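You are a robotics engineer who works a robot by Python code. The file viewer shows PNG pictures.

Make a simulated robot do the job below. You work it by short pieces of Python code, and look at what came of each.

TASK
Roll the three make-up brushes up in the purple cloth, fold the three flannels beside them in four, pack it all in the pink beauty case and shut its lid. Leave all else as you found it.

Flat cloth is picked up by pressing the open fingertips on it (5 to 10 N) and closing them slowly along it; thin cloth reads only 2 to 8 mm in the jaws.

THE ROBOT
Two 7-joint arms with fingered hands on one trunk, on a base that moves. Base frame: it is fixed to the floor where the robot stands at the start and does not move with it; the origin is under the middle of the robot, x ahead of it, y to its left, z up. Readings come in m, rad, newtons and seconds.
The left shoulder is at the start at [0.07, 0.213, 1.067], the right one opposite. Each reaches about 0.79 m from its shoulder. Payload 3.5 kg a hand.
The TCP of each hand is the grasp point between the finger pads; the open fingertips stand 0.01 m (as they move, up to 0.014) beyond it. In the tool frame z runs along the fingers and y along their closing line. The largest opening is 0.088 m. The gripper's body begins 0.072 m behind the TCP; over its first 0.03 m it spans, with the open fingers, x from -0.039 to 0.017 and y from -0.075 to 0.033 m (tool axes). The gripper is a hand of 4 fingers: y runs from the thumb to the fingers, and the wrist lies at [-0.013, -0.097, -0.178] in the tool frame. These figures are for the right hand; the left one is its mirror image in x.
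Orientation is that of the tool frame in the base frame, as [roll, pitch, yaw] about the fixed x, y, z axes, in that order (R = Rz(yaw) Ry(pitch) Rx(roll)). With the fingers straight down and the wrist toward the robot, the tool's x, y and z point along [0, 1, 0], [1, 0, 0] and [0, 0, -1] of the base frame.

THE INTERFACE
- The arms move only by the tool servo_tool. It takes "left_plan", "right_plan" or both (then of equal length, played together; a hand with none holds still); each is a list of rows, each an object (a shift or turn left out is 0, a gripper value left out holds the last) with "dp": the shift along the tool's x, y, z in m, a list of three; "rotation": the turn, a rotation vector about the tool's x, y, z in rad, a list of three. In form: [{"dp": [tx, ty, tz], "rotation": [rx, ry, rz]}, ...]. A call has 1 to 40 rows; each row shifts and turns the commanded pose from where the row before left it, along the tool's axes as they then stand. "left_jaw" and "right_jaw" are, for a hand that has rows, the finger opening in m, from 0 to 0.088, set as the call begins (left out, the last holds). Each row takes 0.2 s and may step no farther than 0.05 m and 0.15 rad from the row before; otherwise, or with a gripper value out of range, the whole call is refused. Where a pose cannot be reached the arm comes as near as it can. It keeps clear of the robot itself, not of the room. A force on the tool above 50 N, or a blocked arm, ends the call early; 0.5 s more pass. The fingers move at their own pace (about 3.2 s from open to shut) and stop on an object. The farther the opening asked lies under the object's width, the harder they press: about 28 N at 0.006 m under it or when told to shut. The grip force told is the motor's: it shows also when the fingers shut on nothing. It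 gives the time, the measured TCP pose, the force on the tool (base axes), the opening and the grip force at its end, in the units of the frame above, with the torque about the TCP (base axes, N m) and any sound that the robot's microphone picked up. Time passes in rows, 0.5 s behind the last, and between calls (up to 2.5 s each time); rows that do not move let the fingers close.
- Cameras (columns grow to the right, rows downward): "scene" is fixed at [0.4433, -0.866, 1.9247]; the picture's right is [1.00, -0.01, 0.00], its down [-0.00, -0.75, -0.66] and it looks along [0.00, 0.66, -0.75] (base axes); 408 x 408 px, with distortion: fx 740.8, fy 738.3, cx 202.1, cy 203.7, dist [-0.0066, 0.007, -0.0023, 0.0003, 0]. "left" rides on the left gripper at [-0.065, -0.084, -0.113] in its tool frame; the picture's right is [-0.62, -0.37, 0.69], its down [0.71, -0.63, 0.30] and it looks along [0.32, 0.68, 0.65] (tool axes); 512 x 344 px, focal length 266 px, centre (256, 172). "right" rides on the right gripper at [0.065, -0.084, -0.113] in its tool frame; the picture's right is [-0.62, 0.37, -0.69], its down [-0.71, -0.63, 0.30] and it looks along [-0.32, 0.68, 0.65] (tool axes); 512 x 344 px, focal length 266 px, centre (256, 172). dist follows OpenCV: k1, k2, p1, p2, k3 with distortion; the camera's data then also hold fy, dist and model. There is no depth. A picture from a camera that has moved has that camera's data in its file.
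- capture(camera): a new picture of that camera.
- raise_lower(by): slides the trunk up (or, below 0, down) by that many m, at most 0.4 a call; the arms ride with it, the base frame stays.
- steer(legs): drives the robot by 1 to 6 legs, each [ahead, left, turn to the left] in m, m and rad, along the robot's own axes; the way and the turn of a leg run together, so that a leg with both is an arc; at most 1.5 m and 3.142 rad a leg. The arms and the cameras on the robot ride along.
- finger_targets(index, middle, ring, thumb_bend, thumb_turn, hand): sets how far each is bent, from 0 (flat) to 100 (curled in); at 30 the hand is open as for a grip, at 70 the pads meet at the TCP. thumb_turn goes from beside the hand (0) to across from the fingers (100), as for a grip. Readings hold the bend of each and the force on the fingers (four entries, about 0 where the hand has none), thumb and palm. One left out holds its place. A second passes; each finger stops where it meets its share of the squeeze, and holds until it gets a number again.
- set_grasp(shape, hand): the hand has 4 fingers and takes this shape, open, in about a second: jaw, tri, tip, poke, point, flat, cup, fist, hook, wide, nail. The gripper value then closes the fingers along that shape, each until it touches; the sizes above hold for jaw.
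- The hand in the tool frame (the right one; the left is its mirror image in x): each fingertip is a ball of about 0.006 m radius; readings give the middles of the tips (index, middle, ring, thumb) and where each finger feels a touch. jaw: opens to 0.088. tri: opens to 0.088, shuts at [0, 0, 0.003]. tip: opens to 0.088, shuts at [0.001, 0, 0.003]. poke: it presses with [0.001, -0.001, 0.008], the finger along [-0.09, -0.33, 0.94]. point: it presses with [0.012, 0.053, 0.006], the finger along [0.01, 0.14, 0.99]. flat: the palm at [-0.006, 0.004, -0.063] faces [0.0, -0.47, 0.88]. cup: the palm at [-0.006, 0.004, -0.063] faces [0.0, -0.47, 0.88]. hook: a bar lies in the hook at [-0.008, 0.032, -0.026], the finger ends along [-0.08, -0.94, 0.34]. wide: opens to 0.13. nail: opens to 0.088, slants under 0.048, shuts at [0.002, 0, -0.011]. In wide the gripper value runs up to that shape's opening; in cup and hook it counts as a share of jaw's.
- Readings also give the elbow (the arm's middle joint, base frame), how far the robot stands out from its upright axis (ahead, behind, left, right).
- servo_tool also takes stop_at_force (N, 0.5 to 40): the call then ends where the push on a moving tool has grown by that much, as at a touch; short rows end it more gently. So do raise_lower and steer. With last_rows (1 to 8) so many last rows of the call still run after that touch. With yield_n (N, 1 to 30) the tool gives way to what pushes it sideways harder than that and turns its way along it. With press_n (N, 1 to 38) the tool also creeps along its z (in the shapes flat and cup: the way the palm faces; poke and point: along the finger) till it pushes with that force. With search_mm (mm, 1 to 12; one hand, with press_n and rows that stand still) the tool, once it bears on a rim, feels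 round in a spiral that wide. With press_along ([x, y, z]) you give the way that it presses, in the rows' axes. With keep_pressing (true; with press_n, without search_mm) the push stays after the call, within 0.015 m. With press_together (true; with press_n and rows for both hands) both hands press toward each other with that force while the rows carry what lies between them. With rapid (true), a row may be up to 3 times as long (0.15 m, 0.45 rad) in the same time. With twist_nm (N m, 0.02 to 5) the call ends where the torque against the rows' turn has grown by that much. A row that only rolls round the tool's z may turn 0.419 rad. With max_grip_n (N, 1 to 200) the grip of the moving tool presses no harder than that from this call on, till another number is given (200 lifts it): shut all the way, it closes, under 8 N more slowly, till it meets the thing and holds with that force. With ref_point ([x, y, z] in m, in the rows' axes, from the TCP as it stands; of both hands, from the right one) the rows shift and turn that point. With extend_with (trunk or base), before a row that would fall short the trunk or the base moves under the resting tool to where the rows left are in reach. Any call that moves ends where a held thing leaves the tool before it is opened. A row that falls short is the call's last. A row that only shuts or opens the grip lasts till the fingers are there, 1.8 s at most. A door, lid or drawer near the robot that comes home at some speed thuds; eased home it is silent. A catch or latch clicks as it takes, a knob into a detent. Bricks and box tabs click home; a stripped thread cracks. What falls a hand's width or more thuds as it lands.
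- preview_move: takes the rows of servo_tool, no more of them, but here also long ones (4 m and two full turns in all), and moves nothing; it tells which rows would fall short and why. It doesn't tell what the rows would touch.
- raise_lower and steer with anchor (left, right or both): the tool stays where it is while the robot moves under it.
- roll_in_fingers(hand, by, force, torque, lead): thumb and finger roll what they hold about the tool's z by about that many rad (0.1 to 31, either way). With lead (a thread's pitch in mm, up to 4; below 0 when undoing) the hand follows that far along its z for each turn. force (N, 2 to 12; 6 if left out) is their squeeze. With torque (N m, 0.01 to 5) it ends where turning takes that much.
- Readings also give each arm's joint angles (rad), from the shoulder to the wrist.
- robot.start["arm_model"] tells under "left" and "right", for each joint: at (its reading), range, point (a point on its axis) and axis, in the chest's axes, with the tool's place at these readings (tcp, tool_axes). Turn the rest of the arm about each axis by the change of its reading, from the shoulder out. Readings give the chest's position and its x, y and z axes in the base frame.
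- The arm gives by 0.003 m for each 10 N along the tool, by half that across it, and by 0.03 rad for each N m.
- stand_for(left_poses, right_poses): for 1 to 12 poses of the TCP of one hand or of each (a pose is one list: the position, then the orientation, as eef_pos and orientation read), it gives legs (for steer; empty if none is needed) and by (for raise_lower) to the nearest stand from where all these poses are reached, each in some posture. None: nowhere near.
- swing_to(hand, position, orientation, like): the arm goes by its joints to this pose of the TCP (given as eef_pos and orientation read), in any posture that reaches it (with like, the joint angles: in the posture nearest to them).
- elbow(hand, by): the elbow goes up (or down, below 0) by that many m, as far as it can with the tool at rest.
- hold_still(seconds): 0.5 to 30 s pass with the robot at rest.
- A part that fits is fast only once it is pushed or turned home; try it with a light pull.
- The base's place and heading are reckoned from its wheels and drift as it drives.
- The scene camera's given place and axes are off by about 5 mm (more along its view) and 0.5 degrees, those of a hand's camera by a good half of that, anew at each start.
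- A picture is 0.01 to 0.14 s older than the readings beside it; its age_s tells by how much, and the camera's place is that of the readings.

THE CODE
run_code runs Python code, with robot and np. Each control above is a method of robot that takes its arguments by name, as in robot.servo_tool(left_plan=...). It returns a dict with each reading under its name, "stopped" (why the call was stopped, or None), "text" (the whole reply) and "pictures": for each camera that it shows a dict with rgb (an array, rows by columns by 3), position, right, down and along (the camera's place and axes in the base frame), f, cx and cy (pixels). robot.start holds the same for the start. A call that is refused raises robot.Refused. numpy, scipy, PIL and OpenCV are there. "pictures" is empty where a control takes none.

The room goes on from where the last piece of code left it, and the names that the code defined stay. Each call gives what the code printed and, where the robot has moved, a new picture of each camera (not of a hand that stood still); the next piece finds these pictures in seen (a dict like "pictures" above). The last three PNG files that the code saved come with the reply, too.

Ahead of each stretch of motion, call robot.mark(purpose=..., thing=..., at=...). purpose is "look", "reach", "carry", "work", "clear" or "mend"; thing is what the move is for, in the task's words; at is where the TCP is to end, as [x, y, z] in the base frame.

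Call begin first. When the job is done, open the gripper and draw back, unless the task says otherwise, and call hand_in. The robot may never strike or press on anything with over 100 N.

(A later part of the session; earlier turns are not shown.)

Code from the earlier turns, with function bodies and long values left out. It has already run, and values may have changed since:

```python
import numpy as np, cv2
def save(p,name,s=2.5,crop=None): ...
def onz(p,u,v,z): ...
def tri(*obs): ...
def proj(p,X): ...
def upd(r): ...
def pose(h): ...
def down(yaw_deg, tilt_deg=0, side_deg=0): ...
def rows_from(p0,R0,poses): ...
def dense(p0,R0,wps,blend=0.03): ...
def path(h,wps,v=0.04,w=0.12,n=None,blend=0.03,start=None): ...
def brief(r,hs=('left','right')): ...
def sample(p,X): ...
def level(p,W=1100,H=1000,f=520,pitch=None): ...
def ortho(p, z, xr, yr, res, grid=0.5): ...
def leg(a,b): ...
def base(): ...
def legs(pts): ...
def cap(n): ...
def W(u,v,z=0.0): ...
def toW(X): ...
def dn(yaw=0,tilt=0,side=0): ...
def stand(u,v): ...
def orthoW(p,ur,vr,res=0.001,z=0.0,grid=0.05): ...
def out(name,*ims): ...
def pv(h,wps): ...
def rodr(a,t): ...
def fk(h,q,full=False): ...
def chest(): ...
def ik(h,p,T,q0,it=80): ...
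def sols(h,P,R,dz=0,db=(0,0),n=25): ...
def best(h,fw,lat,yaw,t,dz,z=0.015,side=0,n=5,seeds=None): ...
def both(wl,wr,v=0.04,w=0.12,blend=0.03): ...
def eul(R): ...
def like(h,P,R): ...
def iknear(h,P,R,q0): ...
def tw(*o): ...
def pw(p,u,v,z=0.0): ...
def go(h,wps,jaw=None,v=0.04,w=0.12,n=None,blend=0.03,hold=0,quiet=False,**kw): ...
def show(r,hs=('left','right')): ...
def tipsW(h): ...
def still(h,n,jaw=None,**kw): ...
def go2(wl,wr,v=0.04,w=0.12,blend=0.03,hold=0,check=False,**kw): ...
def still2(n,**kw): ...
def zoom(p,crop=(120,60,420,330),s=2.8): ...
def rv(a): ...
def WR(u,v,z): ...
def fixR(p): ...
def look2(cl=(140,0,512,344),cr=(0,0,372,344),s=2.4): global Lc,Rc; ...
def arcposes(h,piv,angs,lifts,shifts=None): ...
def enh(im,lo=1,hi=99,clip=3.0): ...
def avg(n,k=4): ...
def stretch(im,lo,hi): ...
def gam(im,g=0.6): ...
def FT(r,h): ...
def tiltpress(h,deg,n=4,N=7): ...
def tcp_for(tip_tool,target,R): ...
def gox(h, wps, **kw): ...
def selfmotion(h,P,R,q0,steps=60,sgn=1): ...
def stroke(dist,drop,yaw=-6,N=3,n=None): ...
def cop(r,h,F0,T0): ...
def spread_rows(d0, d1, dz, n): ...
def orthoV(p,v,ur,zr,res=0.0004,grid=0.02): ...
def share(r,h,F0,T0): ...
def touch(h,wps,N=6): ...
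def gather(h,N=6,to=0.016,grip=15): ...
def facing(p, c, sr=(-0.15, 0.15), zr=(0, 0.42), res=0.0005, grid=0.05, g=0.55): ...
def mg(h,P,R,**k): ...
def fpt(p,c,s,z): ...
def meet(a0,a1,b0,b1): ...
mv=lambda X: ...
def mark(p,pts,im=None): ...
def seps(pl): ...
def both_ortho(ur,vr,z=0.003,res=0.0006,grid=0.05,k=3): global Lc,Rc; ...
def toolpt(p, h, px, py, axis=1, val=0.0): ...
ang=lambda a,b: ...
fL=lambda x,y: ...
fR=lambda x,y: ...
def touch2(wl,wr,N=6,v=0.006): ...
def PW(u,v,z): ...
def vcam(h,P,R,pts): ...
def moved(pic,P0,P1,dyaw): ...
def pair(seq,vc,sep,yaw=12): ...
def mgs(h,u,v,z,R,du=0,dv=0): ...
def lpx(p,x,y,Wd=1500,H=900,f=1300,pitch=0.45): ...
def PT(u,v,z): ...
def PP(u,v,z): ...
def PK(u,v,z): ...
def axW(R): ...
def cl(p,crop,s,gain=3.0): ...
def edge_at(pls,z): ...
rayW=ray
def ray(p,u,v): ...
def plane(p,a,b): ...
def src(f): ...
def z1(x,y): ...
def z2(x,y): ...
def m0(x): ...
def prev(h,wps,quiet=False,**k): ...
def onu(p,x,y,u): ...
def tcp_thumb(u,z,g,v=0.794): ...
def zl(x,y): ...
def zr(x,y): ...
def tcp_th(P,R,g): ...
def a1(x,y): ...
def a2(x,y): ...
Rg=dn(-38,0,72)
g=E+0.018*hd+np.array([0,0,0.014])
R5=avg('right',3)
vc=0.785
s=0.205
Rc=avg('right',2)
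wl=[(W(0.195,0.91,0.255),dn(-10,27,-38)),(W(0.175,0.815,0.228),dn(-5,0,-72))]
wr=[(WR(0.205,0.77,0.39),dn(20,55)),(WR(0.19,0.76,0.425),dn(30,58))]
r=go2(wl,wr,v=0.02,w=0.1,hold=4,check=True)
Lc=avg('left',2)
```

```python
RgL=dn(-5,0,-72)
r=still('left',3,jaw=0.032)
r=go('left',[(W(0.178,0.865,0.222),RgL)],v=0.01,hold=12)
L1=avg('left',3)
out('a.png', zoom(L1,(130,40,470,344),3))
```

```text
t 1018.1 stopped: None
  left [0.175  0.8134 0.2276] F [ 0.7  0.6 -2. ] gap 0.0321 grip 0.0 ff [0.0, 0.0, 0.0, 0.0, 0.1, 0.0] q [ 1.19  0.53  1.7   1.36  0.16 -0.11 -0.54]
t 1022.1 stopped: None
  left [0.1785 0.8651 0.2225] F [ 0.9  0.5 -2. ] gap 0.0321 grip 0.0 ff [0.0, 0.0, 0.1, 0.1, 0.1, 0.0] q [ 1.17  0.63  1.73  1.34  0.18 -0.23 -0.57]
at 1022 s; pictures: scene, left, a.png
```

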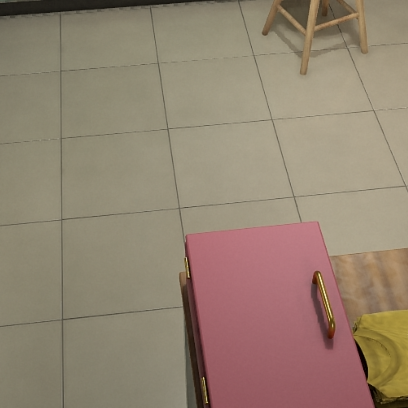

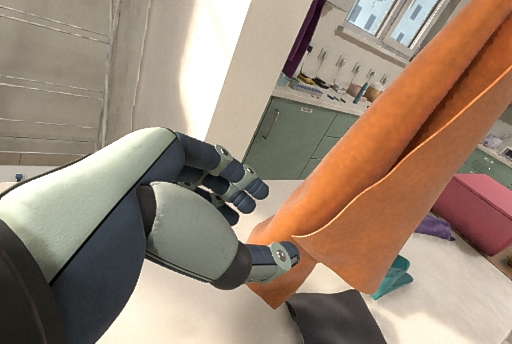

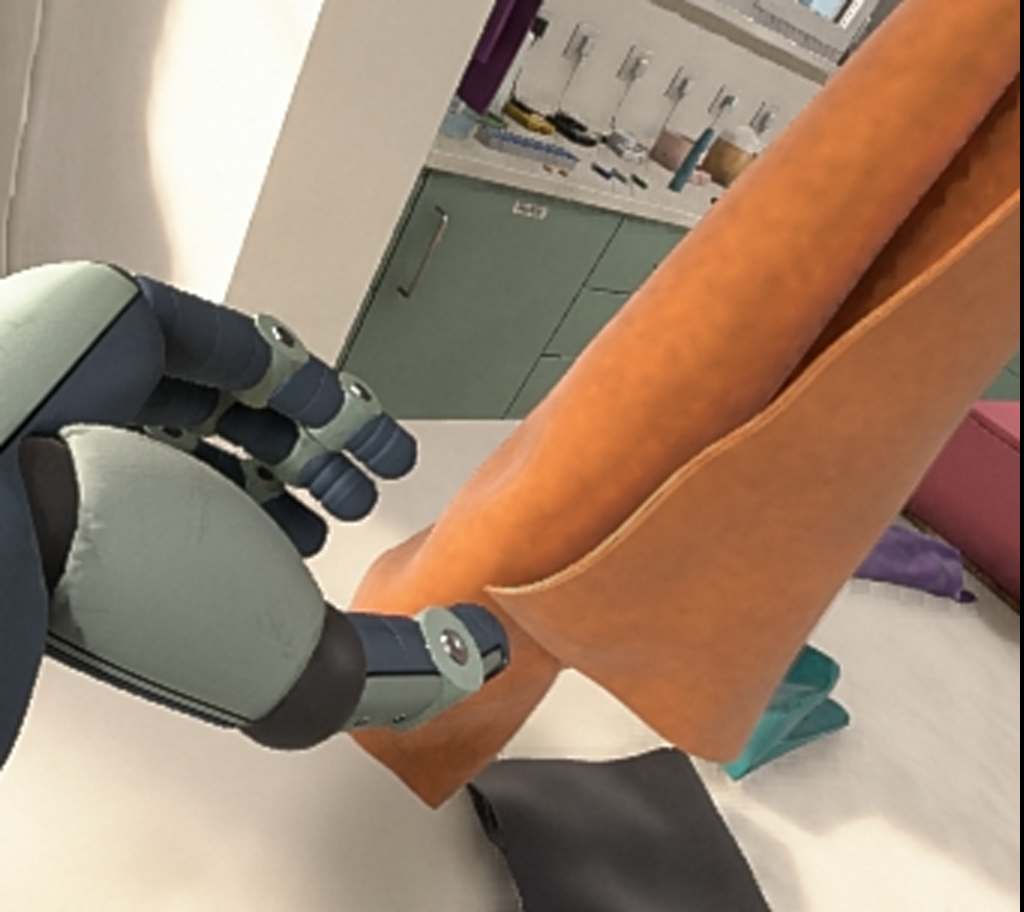

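```python
o,d=rayW(L1,292.3,236); d/=np.linalg.norm(d)
for t in (0.16,0.18,0.2,0.22,0.24):
    p=o+t*d; print(t,p.round(3),np.linalg.norm(p-np.array([0.19,0.76,0.425])).round(3))
L1=avg('left',2)
r=go('left',[(W(0.195,0.85,0.2),dn(-18,0,-72))],v=0.012,hold=3)
L2=avg('left',3)
out('a.png', zoom(L1,(230,130,430,320),4.4), zoom(L2,(230,130,430,320),4.4))
```

```text
0.16 [0.168 0.853 0.219] 0.228
0.18 [0.176 0.84  0.206] 0.233
0.2 [0.184 0.826 0.194] 0.241
0.22 [0.192 0.813 0.181] 0.249
0.24 [0.2   0.799 0.169] 0.259
t 1024.7 stopped: None
  left [0.1945 0.8507 0.2001] F [ 0.6  0.2 -1.8] gap 0.0321 grip 0.1 ff [0.0, 0.0, 0.0, 0.1, 0.0, 0.0] q [ 1.25  0.39  1.62  0.85  0.23 -0.69 -0.65]
at 1025 s; pictures: scene, left, a.png
```

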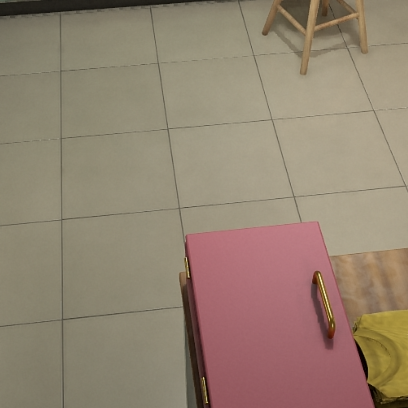

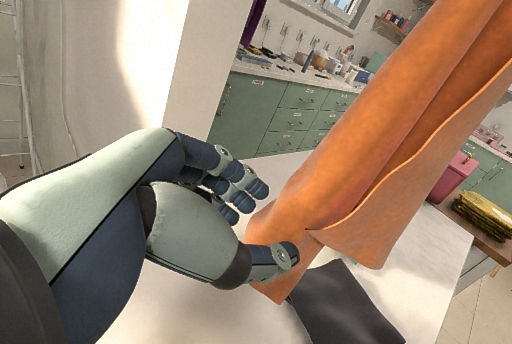

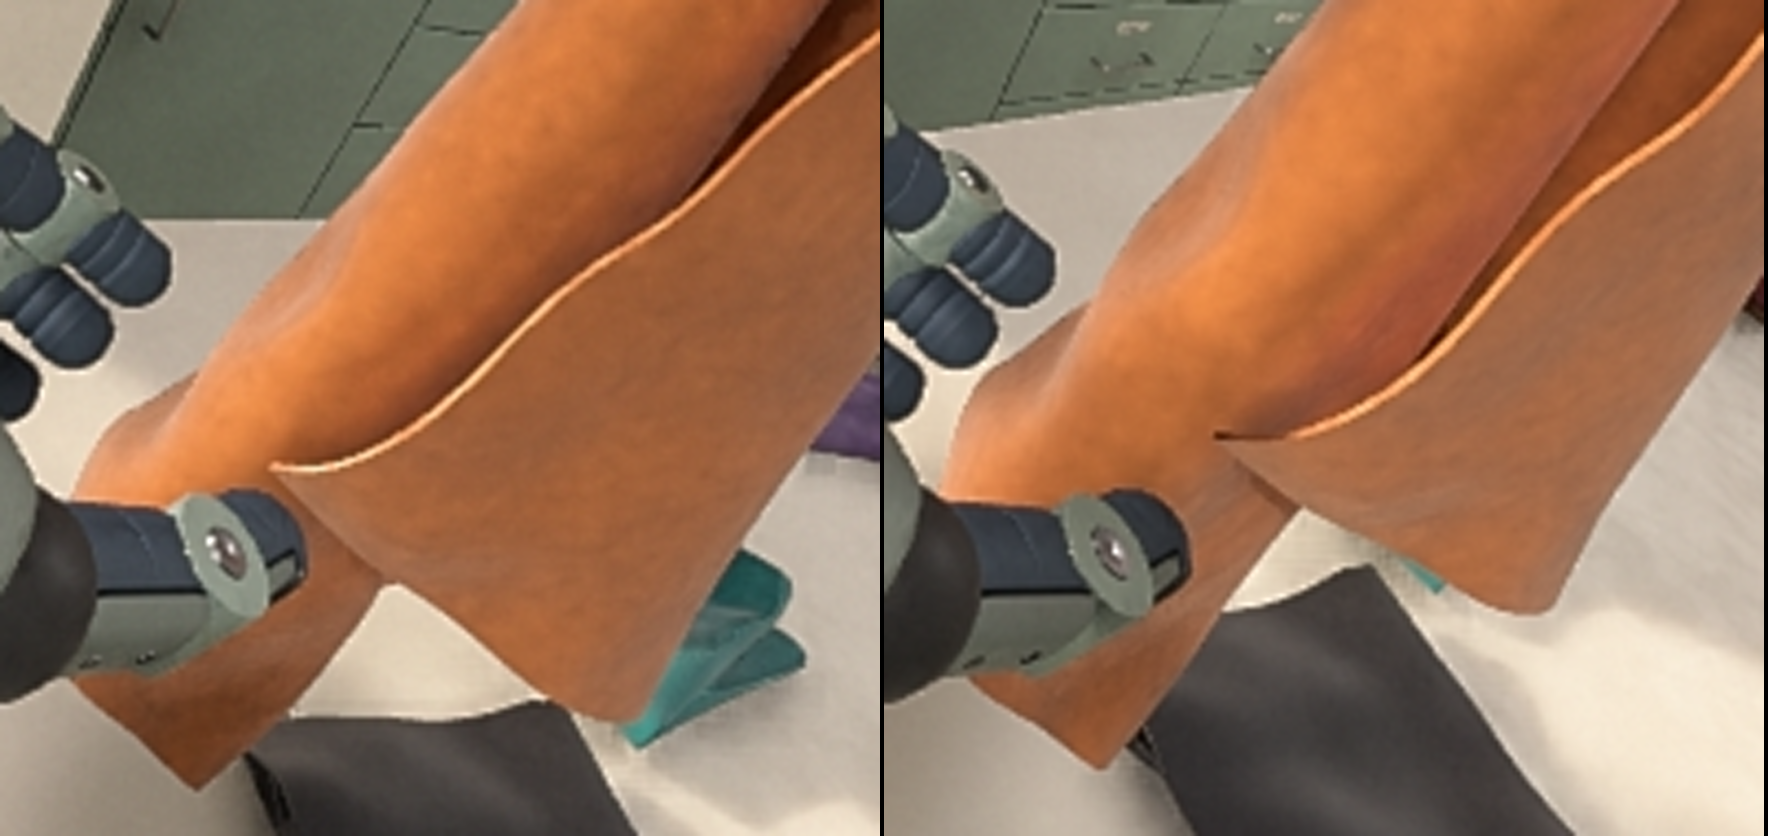

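```python
def a1(x,y): return (L1,230+x/4.4,130+y/4.4)
def a2(x,y): return (L2,230+(x-884)/4.4,130+y/4.4)
print('tip',tw(a1(272,465),a2(1215,435)))
print('fold',tw(a1(645,718),a2(1548,610)))
print('edge',tw(a1(440,408),a2(1405,380)),tw(a1(560,290),a2(1540,235)))
print('D',tw(a1(197,790),a2(1105,770)))
```

```text
tip (array([0.1797, 0.8338, 0.2007]), [0.0001, 0.0001])
fold (array([0.1357, 0.7391, 0.1577]), [0.0003, 0.0003])
edge (array([0.1675, 0.8249, 0.2235]), [0.002, 0.002]) (array([0.1673, 0.8178, 0.2463]), [0.0021, 0.0021])
D (array([0.1683, 0.8061, 0.1067]), [0.0002, 0.0002])
at 1025 s; pictures: none, as the robot has not moved
```

```python
RgL=dn(-30,0,-72); zt=axW(RgL)[2]
g=np.array([0.1675,0.816,0.208])
wl=[(W(*(g-0.035*zt)),RgL),(W(*g),RgL)]
prev('left',wl,v=0.01)
robot.mark(purpose='reach',thing='orange flannel',at=[float(x) for x in W(*g)])
r=go('left',wl,v=0.008,w=0.08,blend=0.01,hold=2)
L3=avg('left',3)
out('a.png', zoom(L3,(170,110,400,330),4.2))
```

```text
7 every row is in reach
t 1027.0 stopped: None
  left [0.1683 0.8157 0.2075] F [ 0.6  0.5 -1.6] gap 0.0321 grip 0.0 ff [0.0, 0.0, 0.1, 0.0, 0.0, 0.0] q [ 1.31  0.25  1.52  0.69  0.25 -0.91 -0.66]
at 1028 s; pictures: scene, left, a.png
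```

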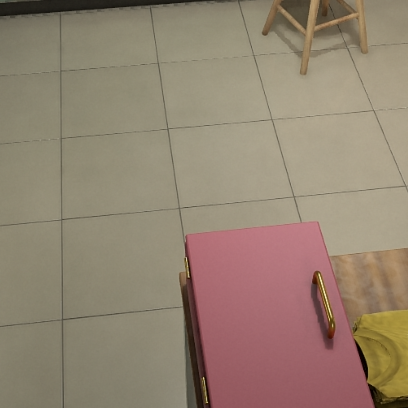

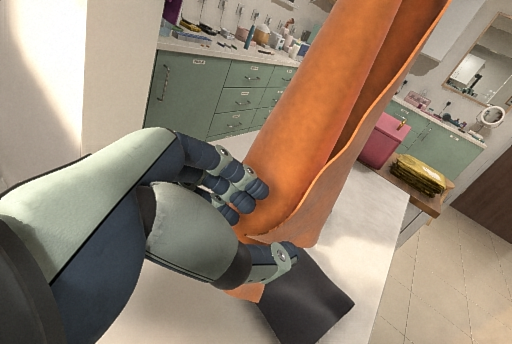

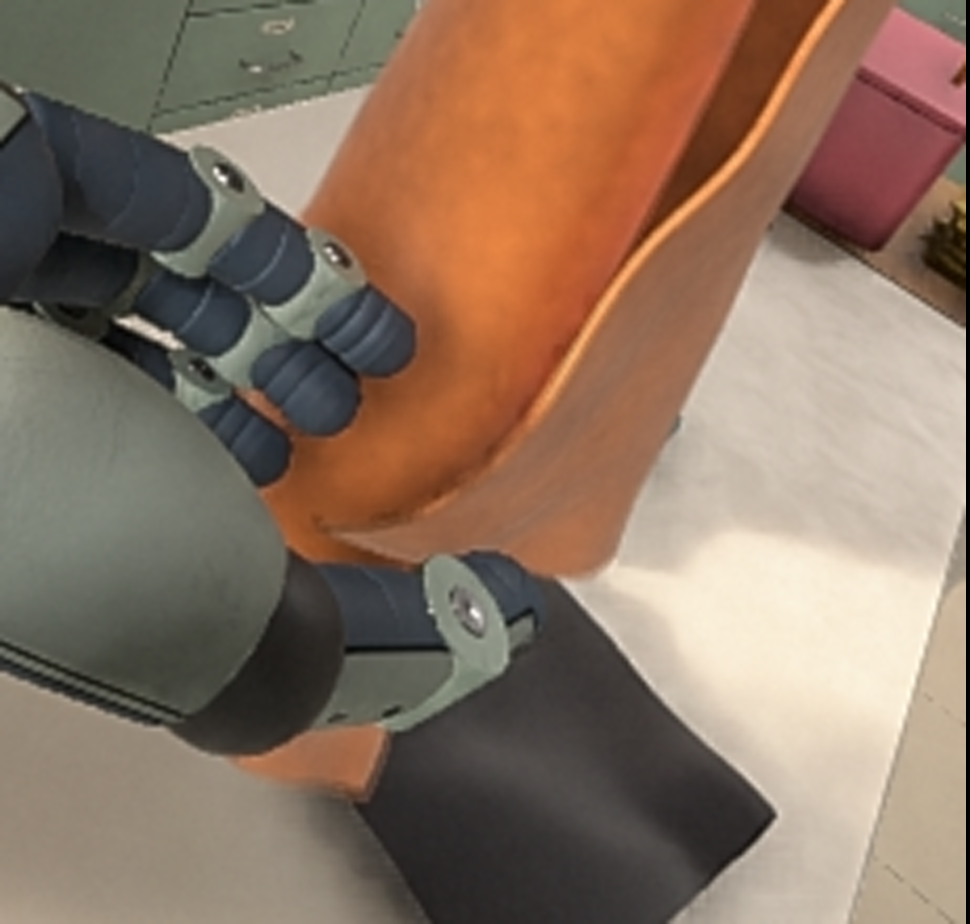

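```python
def intool(h,Pw):
    p,R=pose(h); X=W(*Pw) if h=='left' else WR(*Pw)
    return R.inv().apply(X-p).round(4)
def a3(x,y): return (L3,170+x/4.2,110+y/4.2)
T=tw(a2(1215,435),a3(318,527)); print(T,intool('left',T[0]))
# edge points: intersect rays of L3 with the edge seen in L2
e2=[a2(*p)[1:] for p in [(1215,435),(1290,437),(1350,415),(1405,380),(1470,310),(1540,235),(1600,180)]]
for q in [(400,520),(470,482),(520,430),(570,350),(620,275)]:
    best=None
    for i in range(len(e2)-1):
        for t in np.linspace(0,1,20):
            c=np.array(e2[i])*(1-t)+np.array(e2[i+1])*t
            X,res=tw((L2,*c),a3(*q))
            if best is None or res[0]<best[0]: best=(res[0],X)
    print(q,best,intool('left',best[1]))
```

```text
(array([0.1775, 0.8265, 0.1956]), [0.0043, 0.0043]) [ 0.0156  0.0026 -0.0095]
(400, 520) (0.0024, array([0.1569, 0.8679, 0.2443])) [-0.0227 -0.0359 -0.0489]
(470, 482) (0.0033, array([0.1487, 0.9011, 0.2776])) [-0.0467 -0.0596 -0.0828]
(520, 430) (0.0035, array([0.1494, 0.8949, 0.2764])) [-0.0471 -0.0559 -0.0777]
(570, 350) (0.0023, array([0.104 , 1.1347, 0.4178])) [-0.124  -0.215  -0.2975]
(620, 275) (0.0, array([0.1213, 1.0436, 0.3556])) [-0.0867 -0.1545 -0.2113]
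at 1028 s; pictures: none, as the robot has not moved
```

```python
g2=g+0.006*zt
r=go('left',[(W(*g2),RgL)],n=2,hold=1)
r=still('left',3,jaw=0,max_grip_n=13)
L4=avg('left',2)
out('a.png', zoom(L4,(170,110,400,330),4.2))
```

```text
t 1029.4 stopped: None
  left [0.1645 0.8103 0.207 ] F [ 0.5  0.5 -1.9] gap 0.0321 grip 0.1 ff [0.0, 0.1, 0.0, 0.0, 0.0, 0.0] q [ 1.3   0.26  1.52  0.73  0.25 -0.88 -0.66]
t 1031.9 stopped: None
  left [0.1646 0.8106 0.207 ] F [ 0.5  0.3 -1.9] gap 0.0 grip 13.1 ff [0.1, 0.0, 0.0, 0.0, 0.0, 0.1] q [ 1.3   0.26  1.52  0.73  0.25 -0.88 -0.66]
at 1032 s; pictures: scene, left, a.png
```

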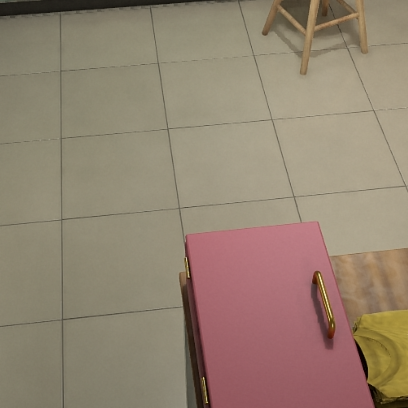

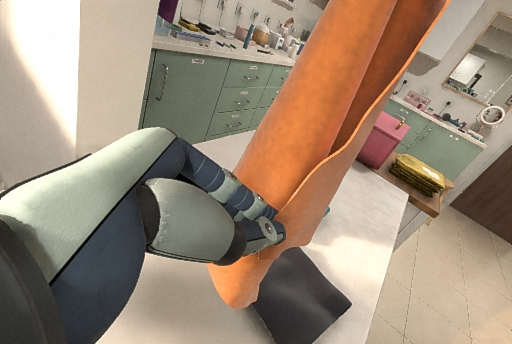

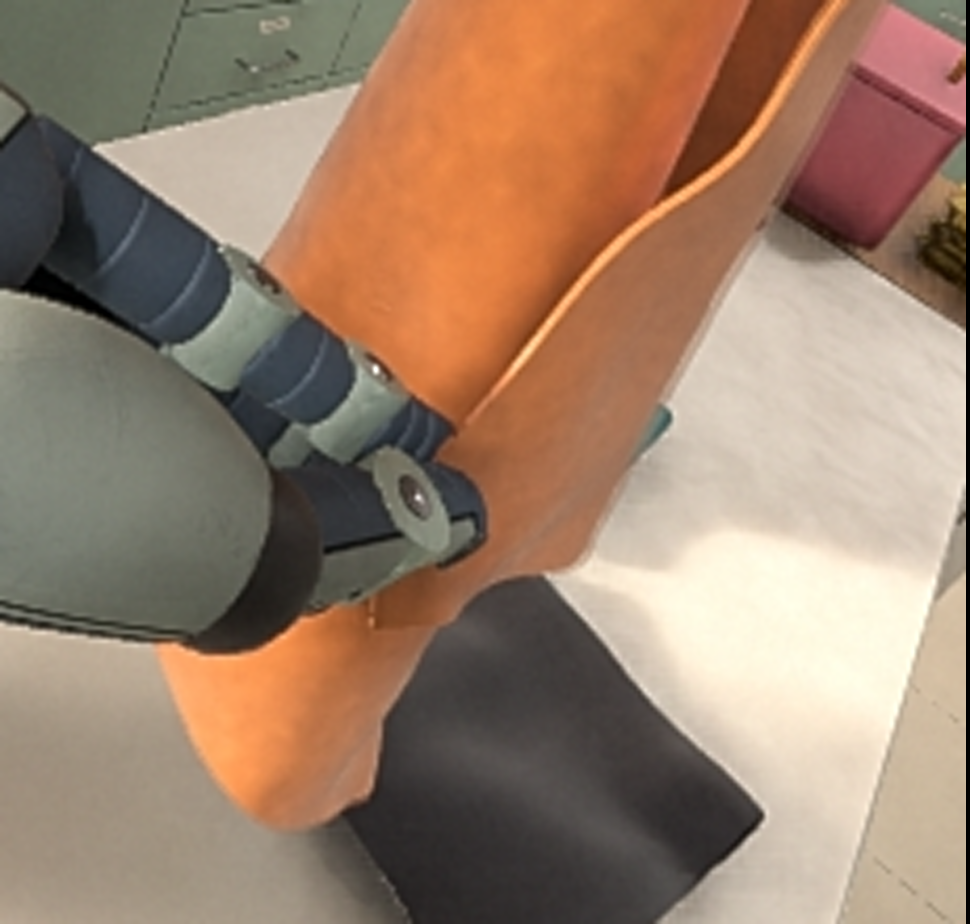

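```python
vc=0.89; s=0.205
wl=[(W(0.19,0.91,0.245),dn(-18,27,-38)),(W(0.225,vc+s/2,0.32),dn(-12,52))]
wr=[(WR(0.205,0.77,0.385),dn(20,55)),(WR(0.225,vc-s/2,0.32),dn(12,52))]
robot.mark(purpose='work',thing='orange flannel',at=[float(x) for x in wl[-1][0]])
r=go2(wl,wr,v=0.02,w=0.1,hold=4,check=True)
s=0.25
wl=[(W(0.225,vc+s/2,0.32),dn(-12,52))]; wr=[(WR(0.225,vc-s/2,0.32),dn(12,52))]
r=go2(wl,wr,v=0.002,w=0.1,stop_at_force=1.3)
print('sep',toW(pose('left')[0])[1]-toW(pose('right')[0])[1])
Lc=avg('left',2); Rc=avg('right',2)
out('a.png', zoom(Lc,(0,0,512,344),1.9), zoom(Rc,(0,0,512,344),1.9))
```

```text
t 1038.1 stopped: None
  left [0.2238 0.9933 0.3189] F [-0.2  0.3 -1.7] gap 0.0 grip 13.6 ff [0.0, 0.1, 0.0, 0.1, 0.0, 0.0] q [ 1.45  0.85  1.42  1.8  -0.32  0.73 -1.73]
  right [0.2158 0.7881 0.313 ] F [0.8 0.4 0.6] gap 0.0 grip 12.8 ff [0.1, 0.1, 0.0, 0.0, 0.0, 0.0] q [ 1.03  0.59  1.91  1.78 -0.38  0.83 -2.21]
t 1040.9 stopped: stopped in row 11 (left hand): the force on the tool changed by as much as was asked; the commanded pose now lies on the row's line, as far along as the tool got
  left [0.2254 1.0071 0.319 ] F [-0.1 -0.4 -1.9] gap 0.0 grip 12.8 ff [0.0, 0.0, 0.0, 0.0, 0.1, 0.0] q [ 1.46  0.88  1.41  1.8  -0.3   0.7  -1.71]
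  right [0.2162 0.7727 0.3123] F [ 0.6  1.1 -0.1] gap 0.0 grip 13.1 ff [0.0, 0.0, 0.1, 0.0, 0.0, 0.1] q [ 1.02  0.63  1.95  1.8  -0.34  0.81 -2.19]
sep 0.23440147033854863
at 1041 s; pictures: scene, right, left, a.png
```

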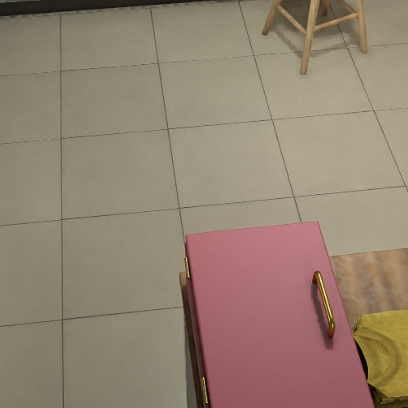

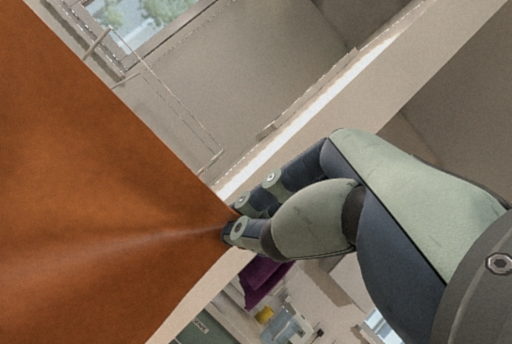

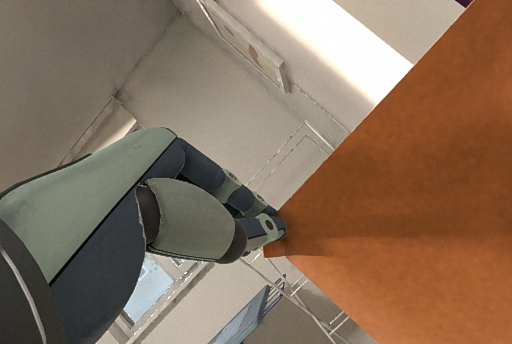

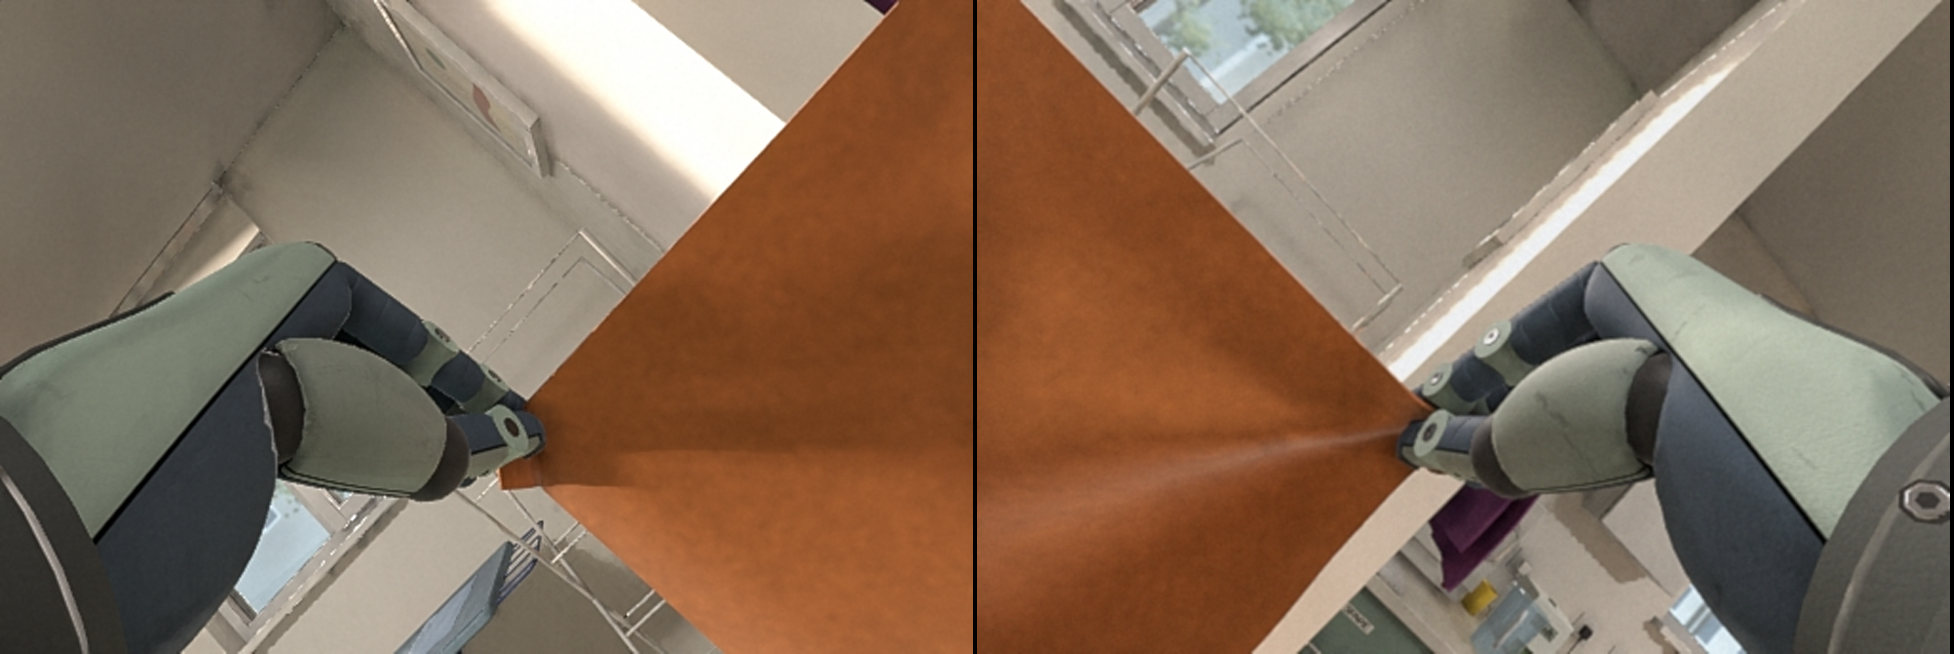

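```python
sep=0.231
r=robot.raise_lower(by=-0.07); upd(r); show(r)
seq=[(0.2,0.238,48),(0.112,0.175,37),(0.03,0.125,22),(0.077,0.098,10),(0.117,0.055,0)]
wl,wr=pair(seq,vc,sep)
robot.mark(purpose='work',thing='orange flannel',at=[float(x) for x in W(0.18,vc+sep/2,0.016)])
r=go2(wl,wr,v=0.02,w=0.1,hold=3,check=True)
Lc=avg('left',3); Rc=avg('right',3)
out('a.png', zoom(Lc,(0,0,512,344),1.9), zoom(Rc,(0,0,512,344),1.9))
out('b.png', orthoW(Lc,(0.0,0.3),(0.76,1.08),0.0004,0.003,0.05), orthoW(Rc,(0.0,0.3),(0.7,1.02),0.0004,0.003,0.05))
```

```text
t 1042.9 stopped: None
  left [0.2241 1.0072 0.2501] F [-0.3 -0.6 -1.8] gap 0.0 grip 13.8 ff [0.0, 0.0, 0.0, 0.1, 0.0, 0.1] q [ 1.48  0.88  1.4   1.8  -0.3   0.7  -1.7 ]
  right [0.2156 0.7722 0.2435] F [0.6 0.9 0.7] gap 0.0 grip 13.2 ff [0.0, 0.0, 0.0, 0.0, 0.0, 0.0] q [ 1.02  0.64  1.94  1.8  -0.33  0.81 -2.18]
t 1050.2 stopped: None
  left [0.1172 1.0057 0.0542] F [-0.3 -0.2 -1.1] gap 0.0 grip 13.1 ff [0.0, 0.1, 0.0, 0.1, 0.0, 0.1] q [ 1.54  0.71  1.38  1.72  0.86  0.5  -0.93]
  right [0.1071 0.7738 0.0465] F [ 0.3 -0.1  0.5] gap 0.0 grip 13.2 ff [0.0, 0.0, 0.0, 0.0, 0.0, 0.0] q [ 1.96  0.22  0.68  1.74  0.52  0.36 -0.35]
at 1050 s; pictures: scene, right, left, a.png, b.png
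```

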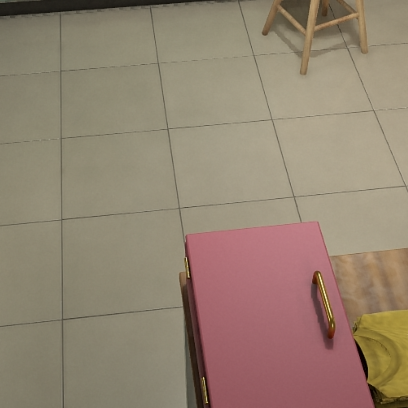

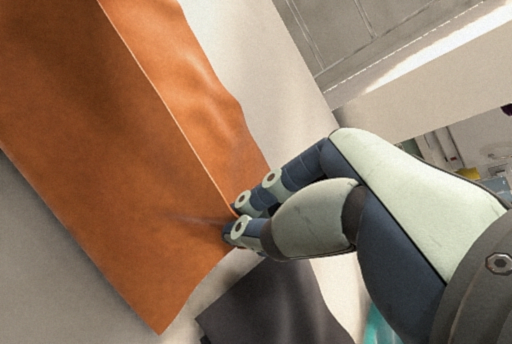

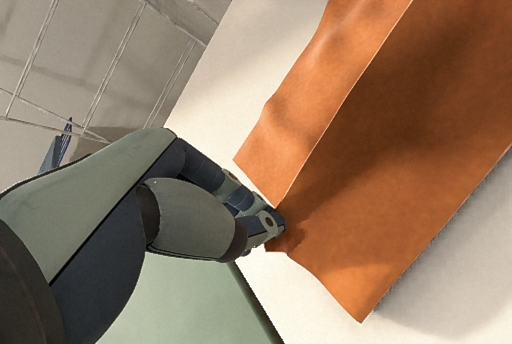

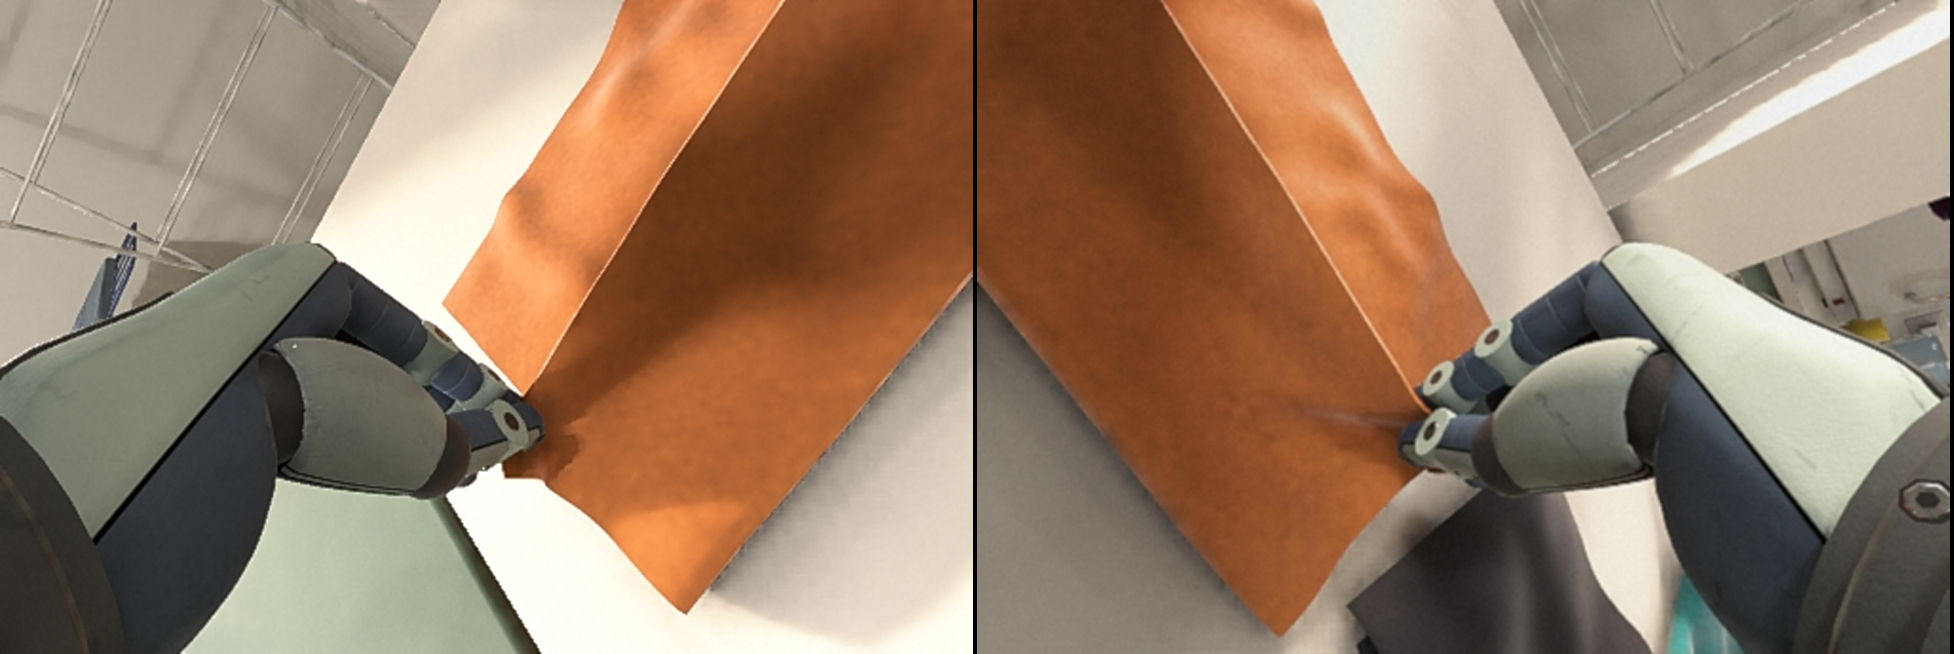

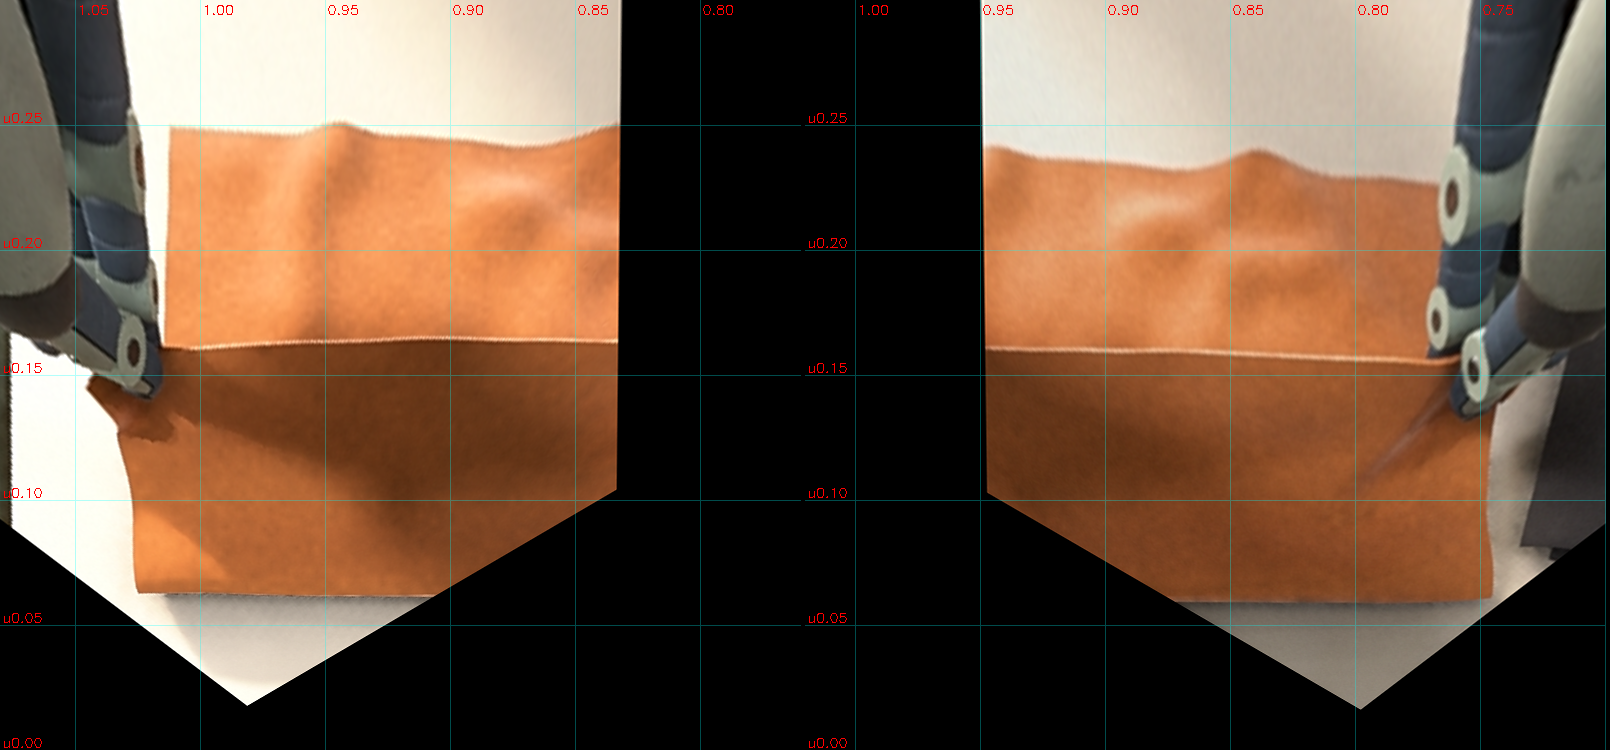

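```python
r=robot.steer(legs=[[0.068,0,0]]); upd(r); show(r); print(toW(np.r_[base()[:2],0]))
wl=[(W(0.218,0.998,0.042),dn(-14,-7)),(W(0.242,0.992,0.018),dn(-15,-14))]
wr=[(WR(0.203,0.768,0.042),dn(10,-7)),(WR(0.219,0.763,0.018),dn(9,-14))]
r=go2(wl,wr,v=0.012,w=0.08,hold=2,check=True)
Lc=avg('left',3); Rc=avg('right',3)
out('a.png', zoom(Lc,(0,0,512,344),1.9), zoom(Rc,(0,0,512,344),1.9))
out('b.png', orthoW(Lc,(0.08,0.3),(0.84,1.06),0.0003,0.005,0.02), orthoW(Rc,(0.08,0.3),(0.7,0.92),0.0003,0.005,0.02))
```

```text
t 1051.9 stopped: None
  left [0.1858 1.0058 0.0541] F [-0.3  0.4 -0.9] gap 0.0 grip 12.9 ff [0.0, 0.1, 0.1, 0.0, 0.1, 0.1] q [ 1.54  0.71  1.38  1.72  0.86  0.5  -0.92]
  right [0.1759 0.774  0.0466] F [ 0.3 -0.2 -0.5] gap 0.0 grip 13.1 ff [0.1, 0.1, 0.0, 0.1, 0.0, 0.1] q [ 1.96  0.22  0.68  1.74  0.52  0.36 -0.34]
[-0.3763  0.8508 -0.843 ]
t 1054.4 stopped: None
  left [0.242  0.9917 0.0179] F [-0.4 -0.2 -1.2] gap 0.0 grip 12.5 ff [0.1, 0.0, 0.0, 0.1, 0.0, 0.0] q [ 1.52  0.34  1.31  1.01  0.95  0.07 -1.14]
  right [0.2104 0.763  0.0106] F [0.3 0.3 0.3] gap 0.0 grip 12.5 ff [0.0, 0.1, 0.0, 0.0, 0.0, 0.0] q [ 1.81  0.11  0.66  1.3   0.57 -0.07 -0.41]
at 1054 s; pictures: scene, right, left, a.png, b.png
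```

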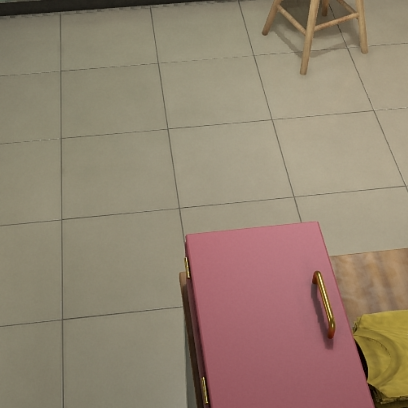

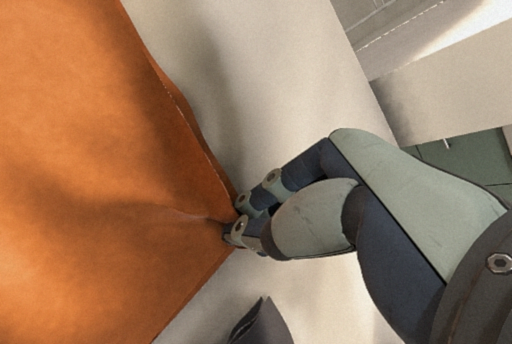

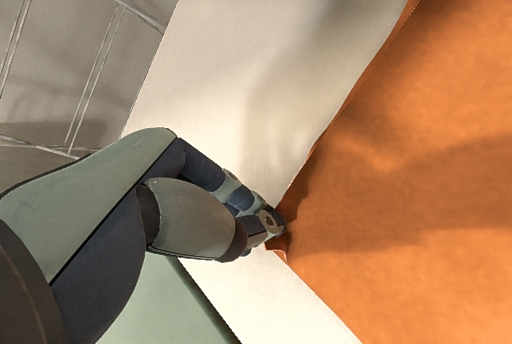

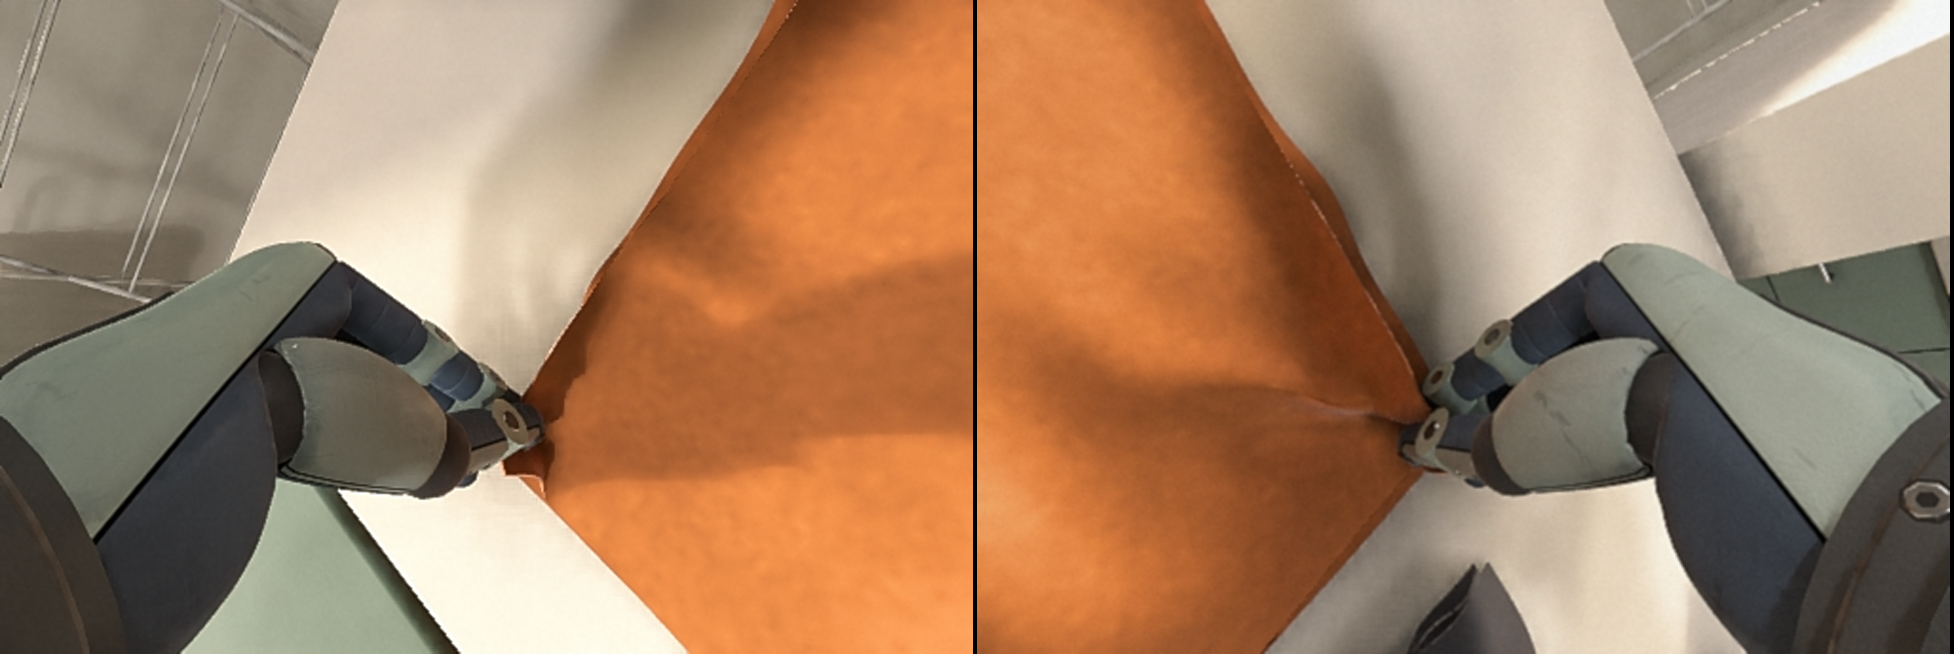

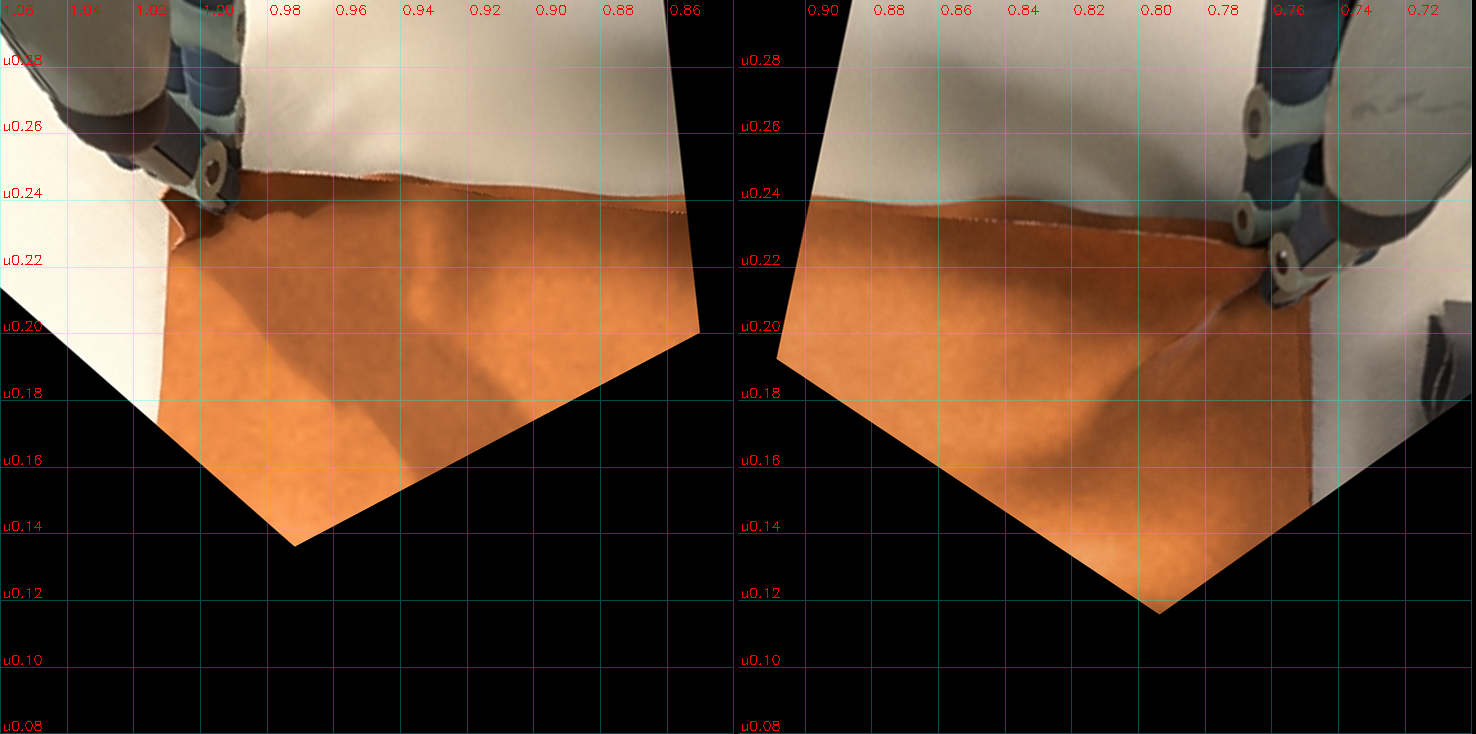

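```python
robot.mark(purpose='clear',thing='orange flannel',at=[float(x) for x in W(0.2,0.97,0.06)])
wl=[(W(0.25,0.993,0.019),dn(-15,-12))]; wr=[(WR(0.228,0.763,0.019),dn(9,-12))]
r=go2(wl,wr,v=0.003,w=0.05,hold=2,left_jaw=0.024,right_jaw=0.024)
wl=[(W(0.252,0.995,0.05),dn(-15,-8)),(W(0.20,0.975,0.07),dn(-25,0))]
wr=[(WR(0.23,0.761,0.05),dn(10,-6)),(WR(0.18,0.775,0.07),dn(25,0))]
r=go2(wl,wr,v=0.02,w=0.12,hold=2,check=True)
Lc=avg('left',3); Rc=avg('right',3)
out('a.png', zoom(Lc,(0,0,512,344),1.9), zoom(Rc,(0,0,512,344),1.9))
out('b.png', orthoW(Lc,(0.06,0.3),(0.74,1.06),0.0004,0.005,0.05), orthoW(Rc,(0.06,0.3),(0.7,1.02),0.0004,0.005,0.05))
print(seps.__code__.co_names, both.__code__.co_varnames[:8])
```

```text
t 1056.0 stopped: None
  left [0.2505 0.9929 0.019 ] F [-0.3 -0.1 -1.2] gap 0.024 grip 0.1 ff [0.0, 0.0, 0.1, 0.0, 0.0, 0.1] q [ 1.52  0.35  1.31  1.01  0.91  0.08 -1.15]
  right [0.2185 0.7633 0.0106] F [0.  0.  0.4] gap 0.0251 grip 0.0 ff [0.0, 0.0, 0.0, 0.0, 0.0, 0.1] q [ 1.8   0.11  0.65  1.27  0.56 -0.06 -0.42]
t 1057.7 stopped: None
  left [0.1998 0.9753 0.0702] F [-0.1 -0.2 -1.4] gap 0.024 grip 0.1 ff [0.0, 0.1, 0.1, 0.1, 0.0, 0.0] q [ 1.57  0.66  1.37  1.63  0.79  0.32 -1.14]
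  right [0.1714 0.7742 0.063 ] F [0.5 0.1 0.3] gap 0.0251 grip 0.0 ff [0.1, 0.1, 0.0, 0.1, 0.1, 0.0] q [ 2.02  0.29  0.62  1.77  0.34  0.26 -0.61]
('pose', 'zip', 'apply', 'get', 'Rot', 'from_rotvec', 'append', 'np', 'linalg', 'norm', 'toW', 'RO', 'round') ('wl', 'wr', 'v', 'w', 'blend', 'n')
at 1058 s; pictures: scene, right, left, a.png, b.png
```

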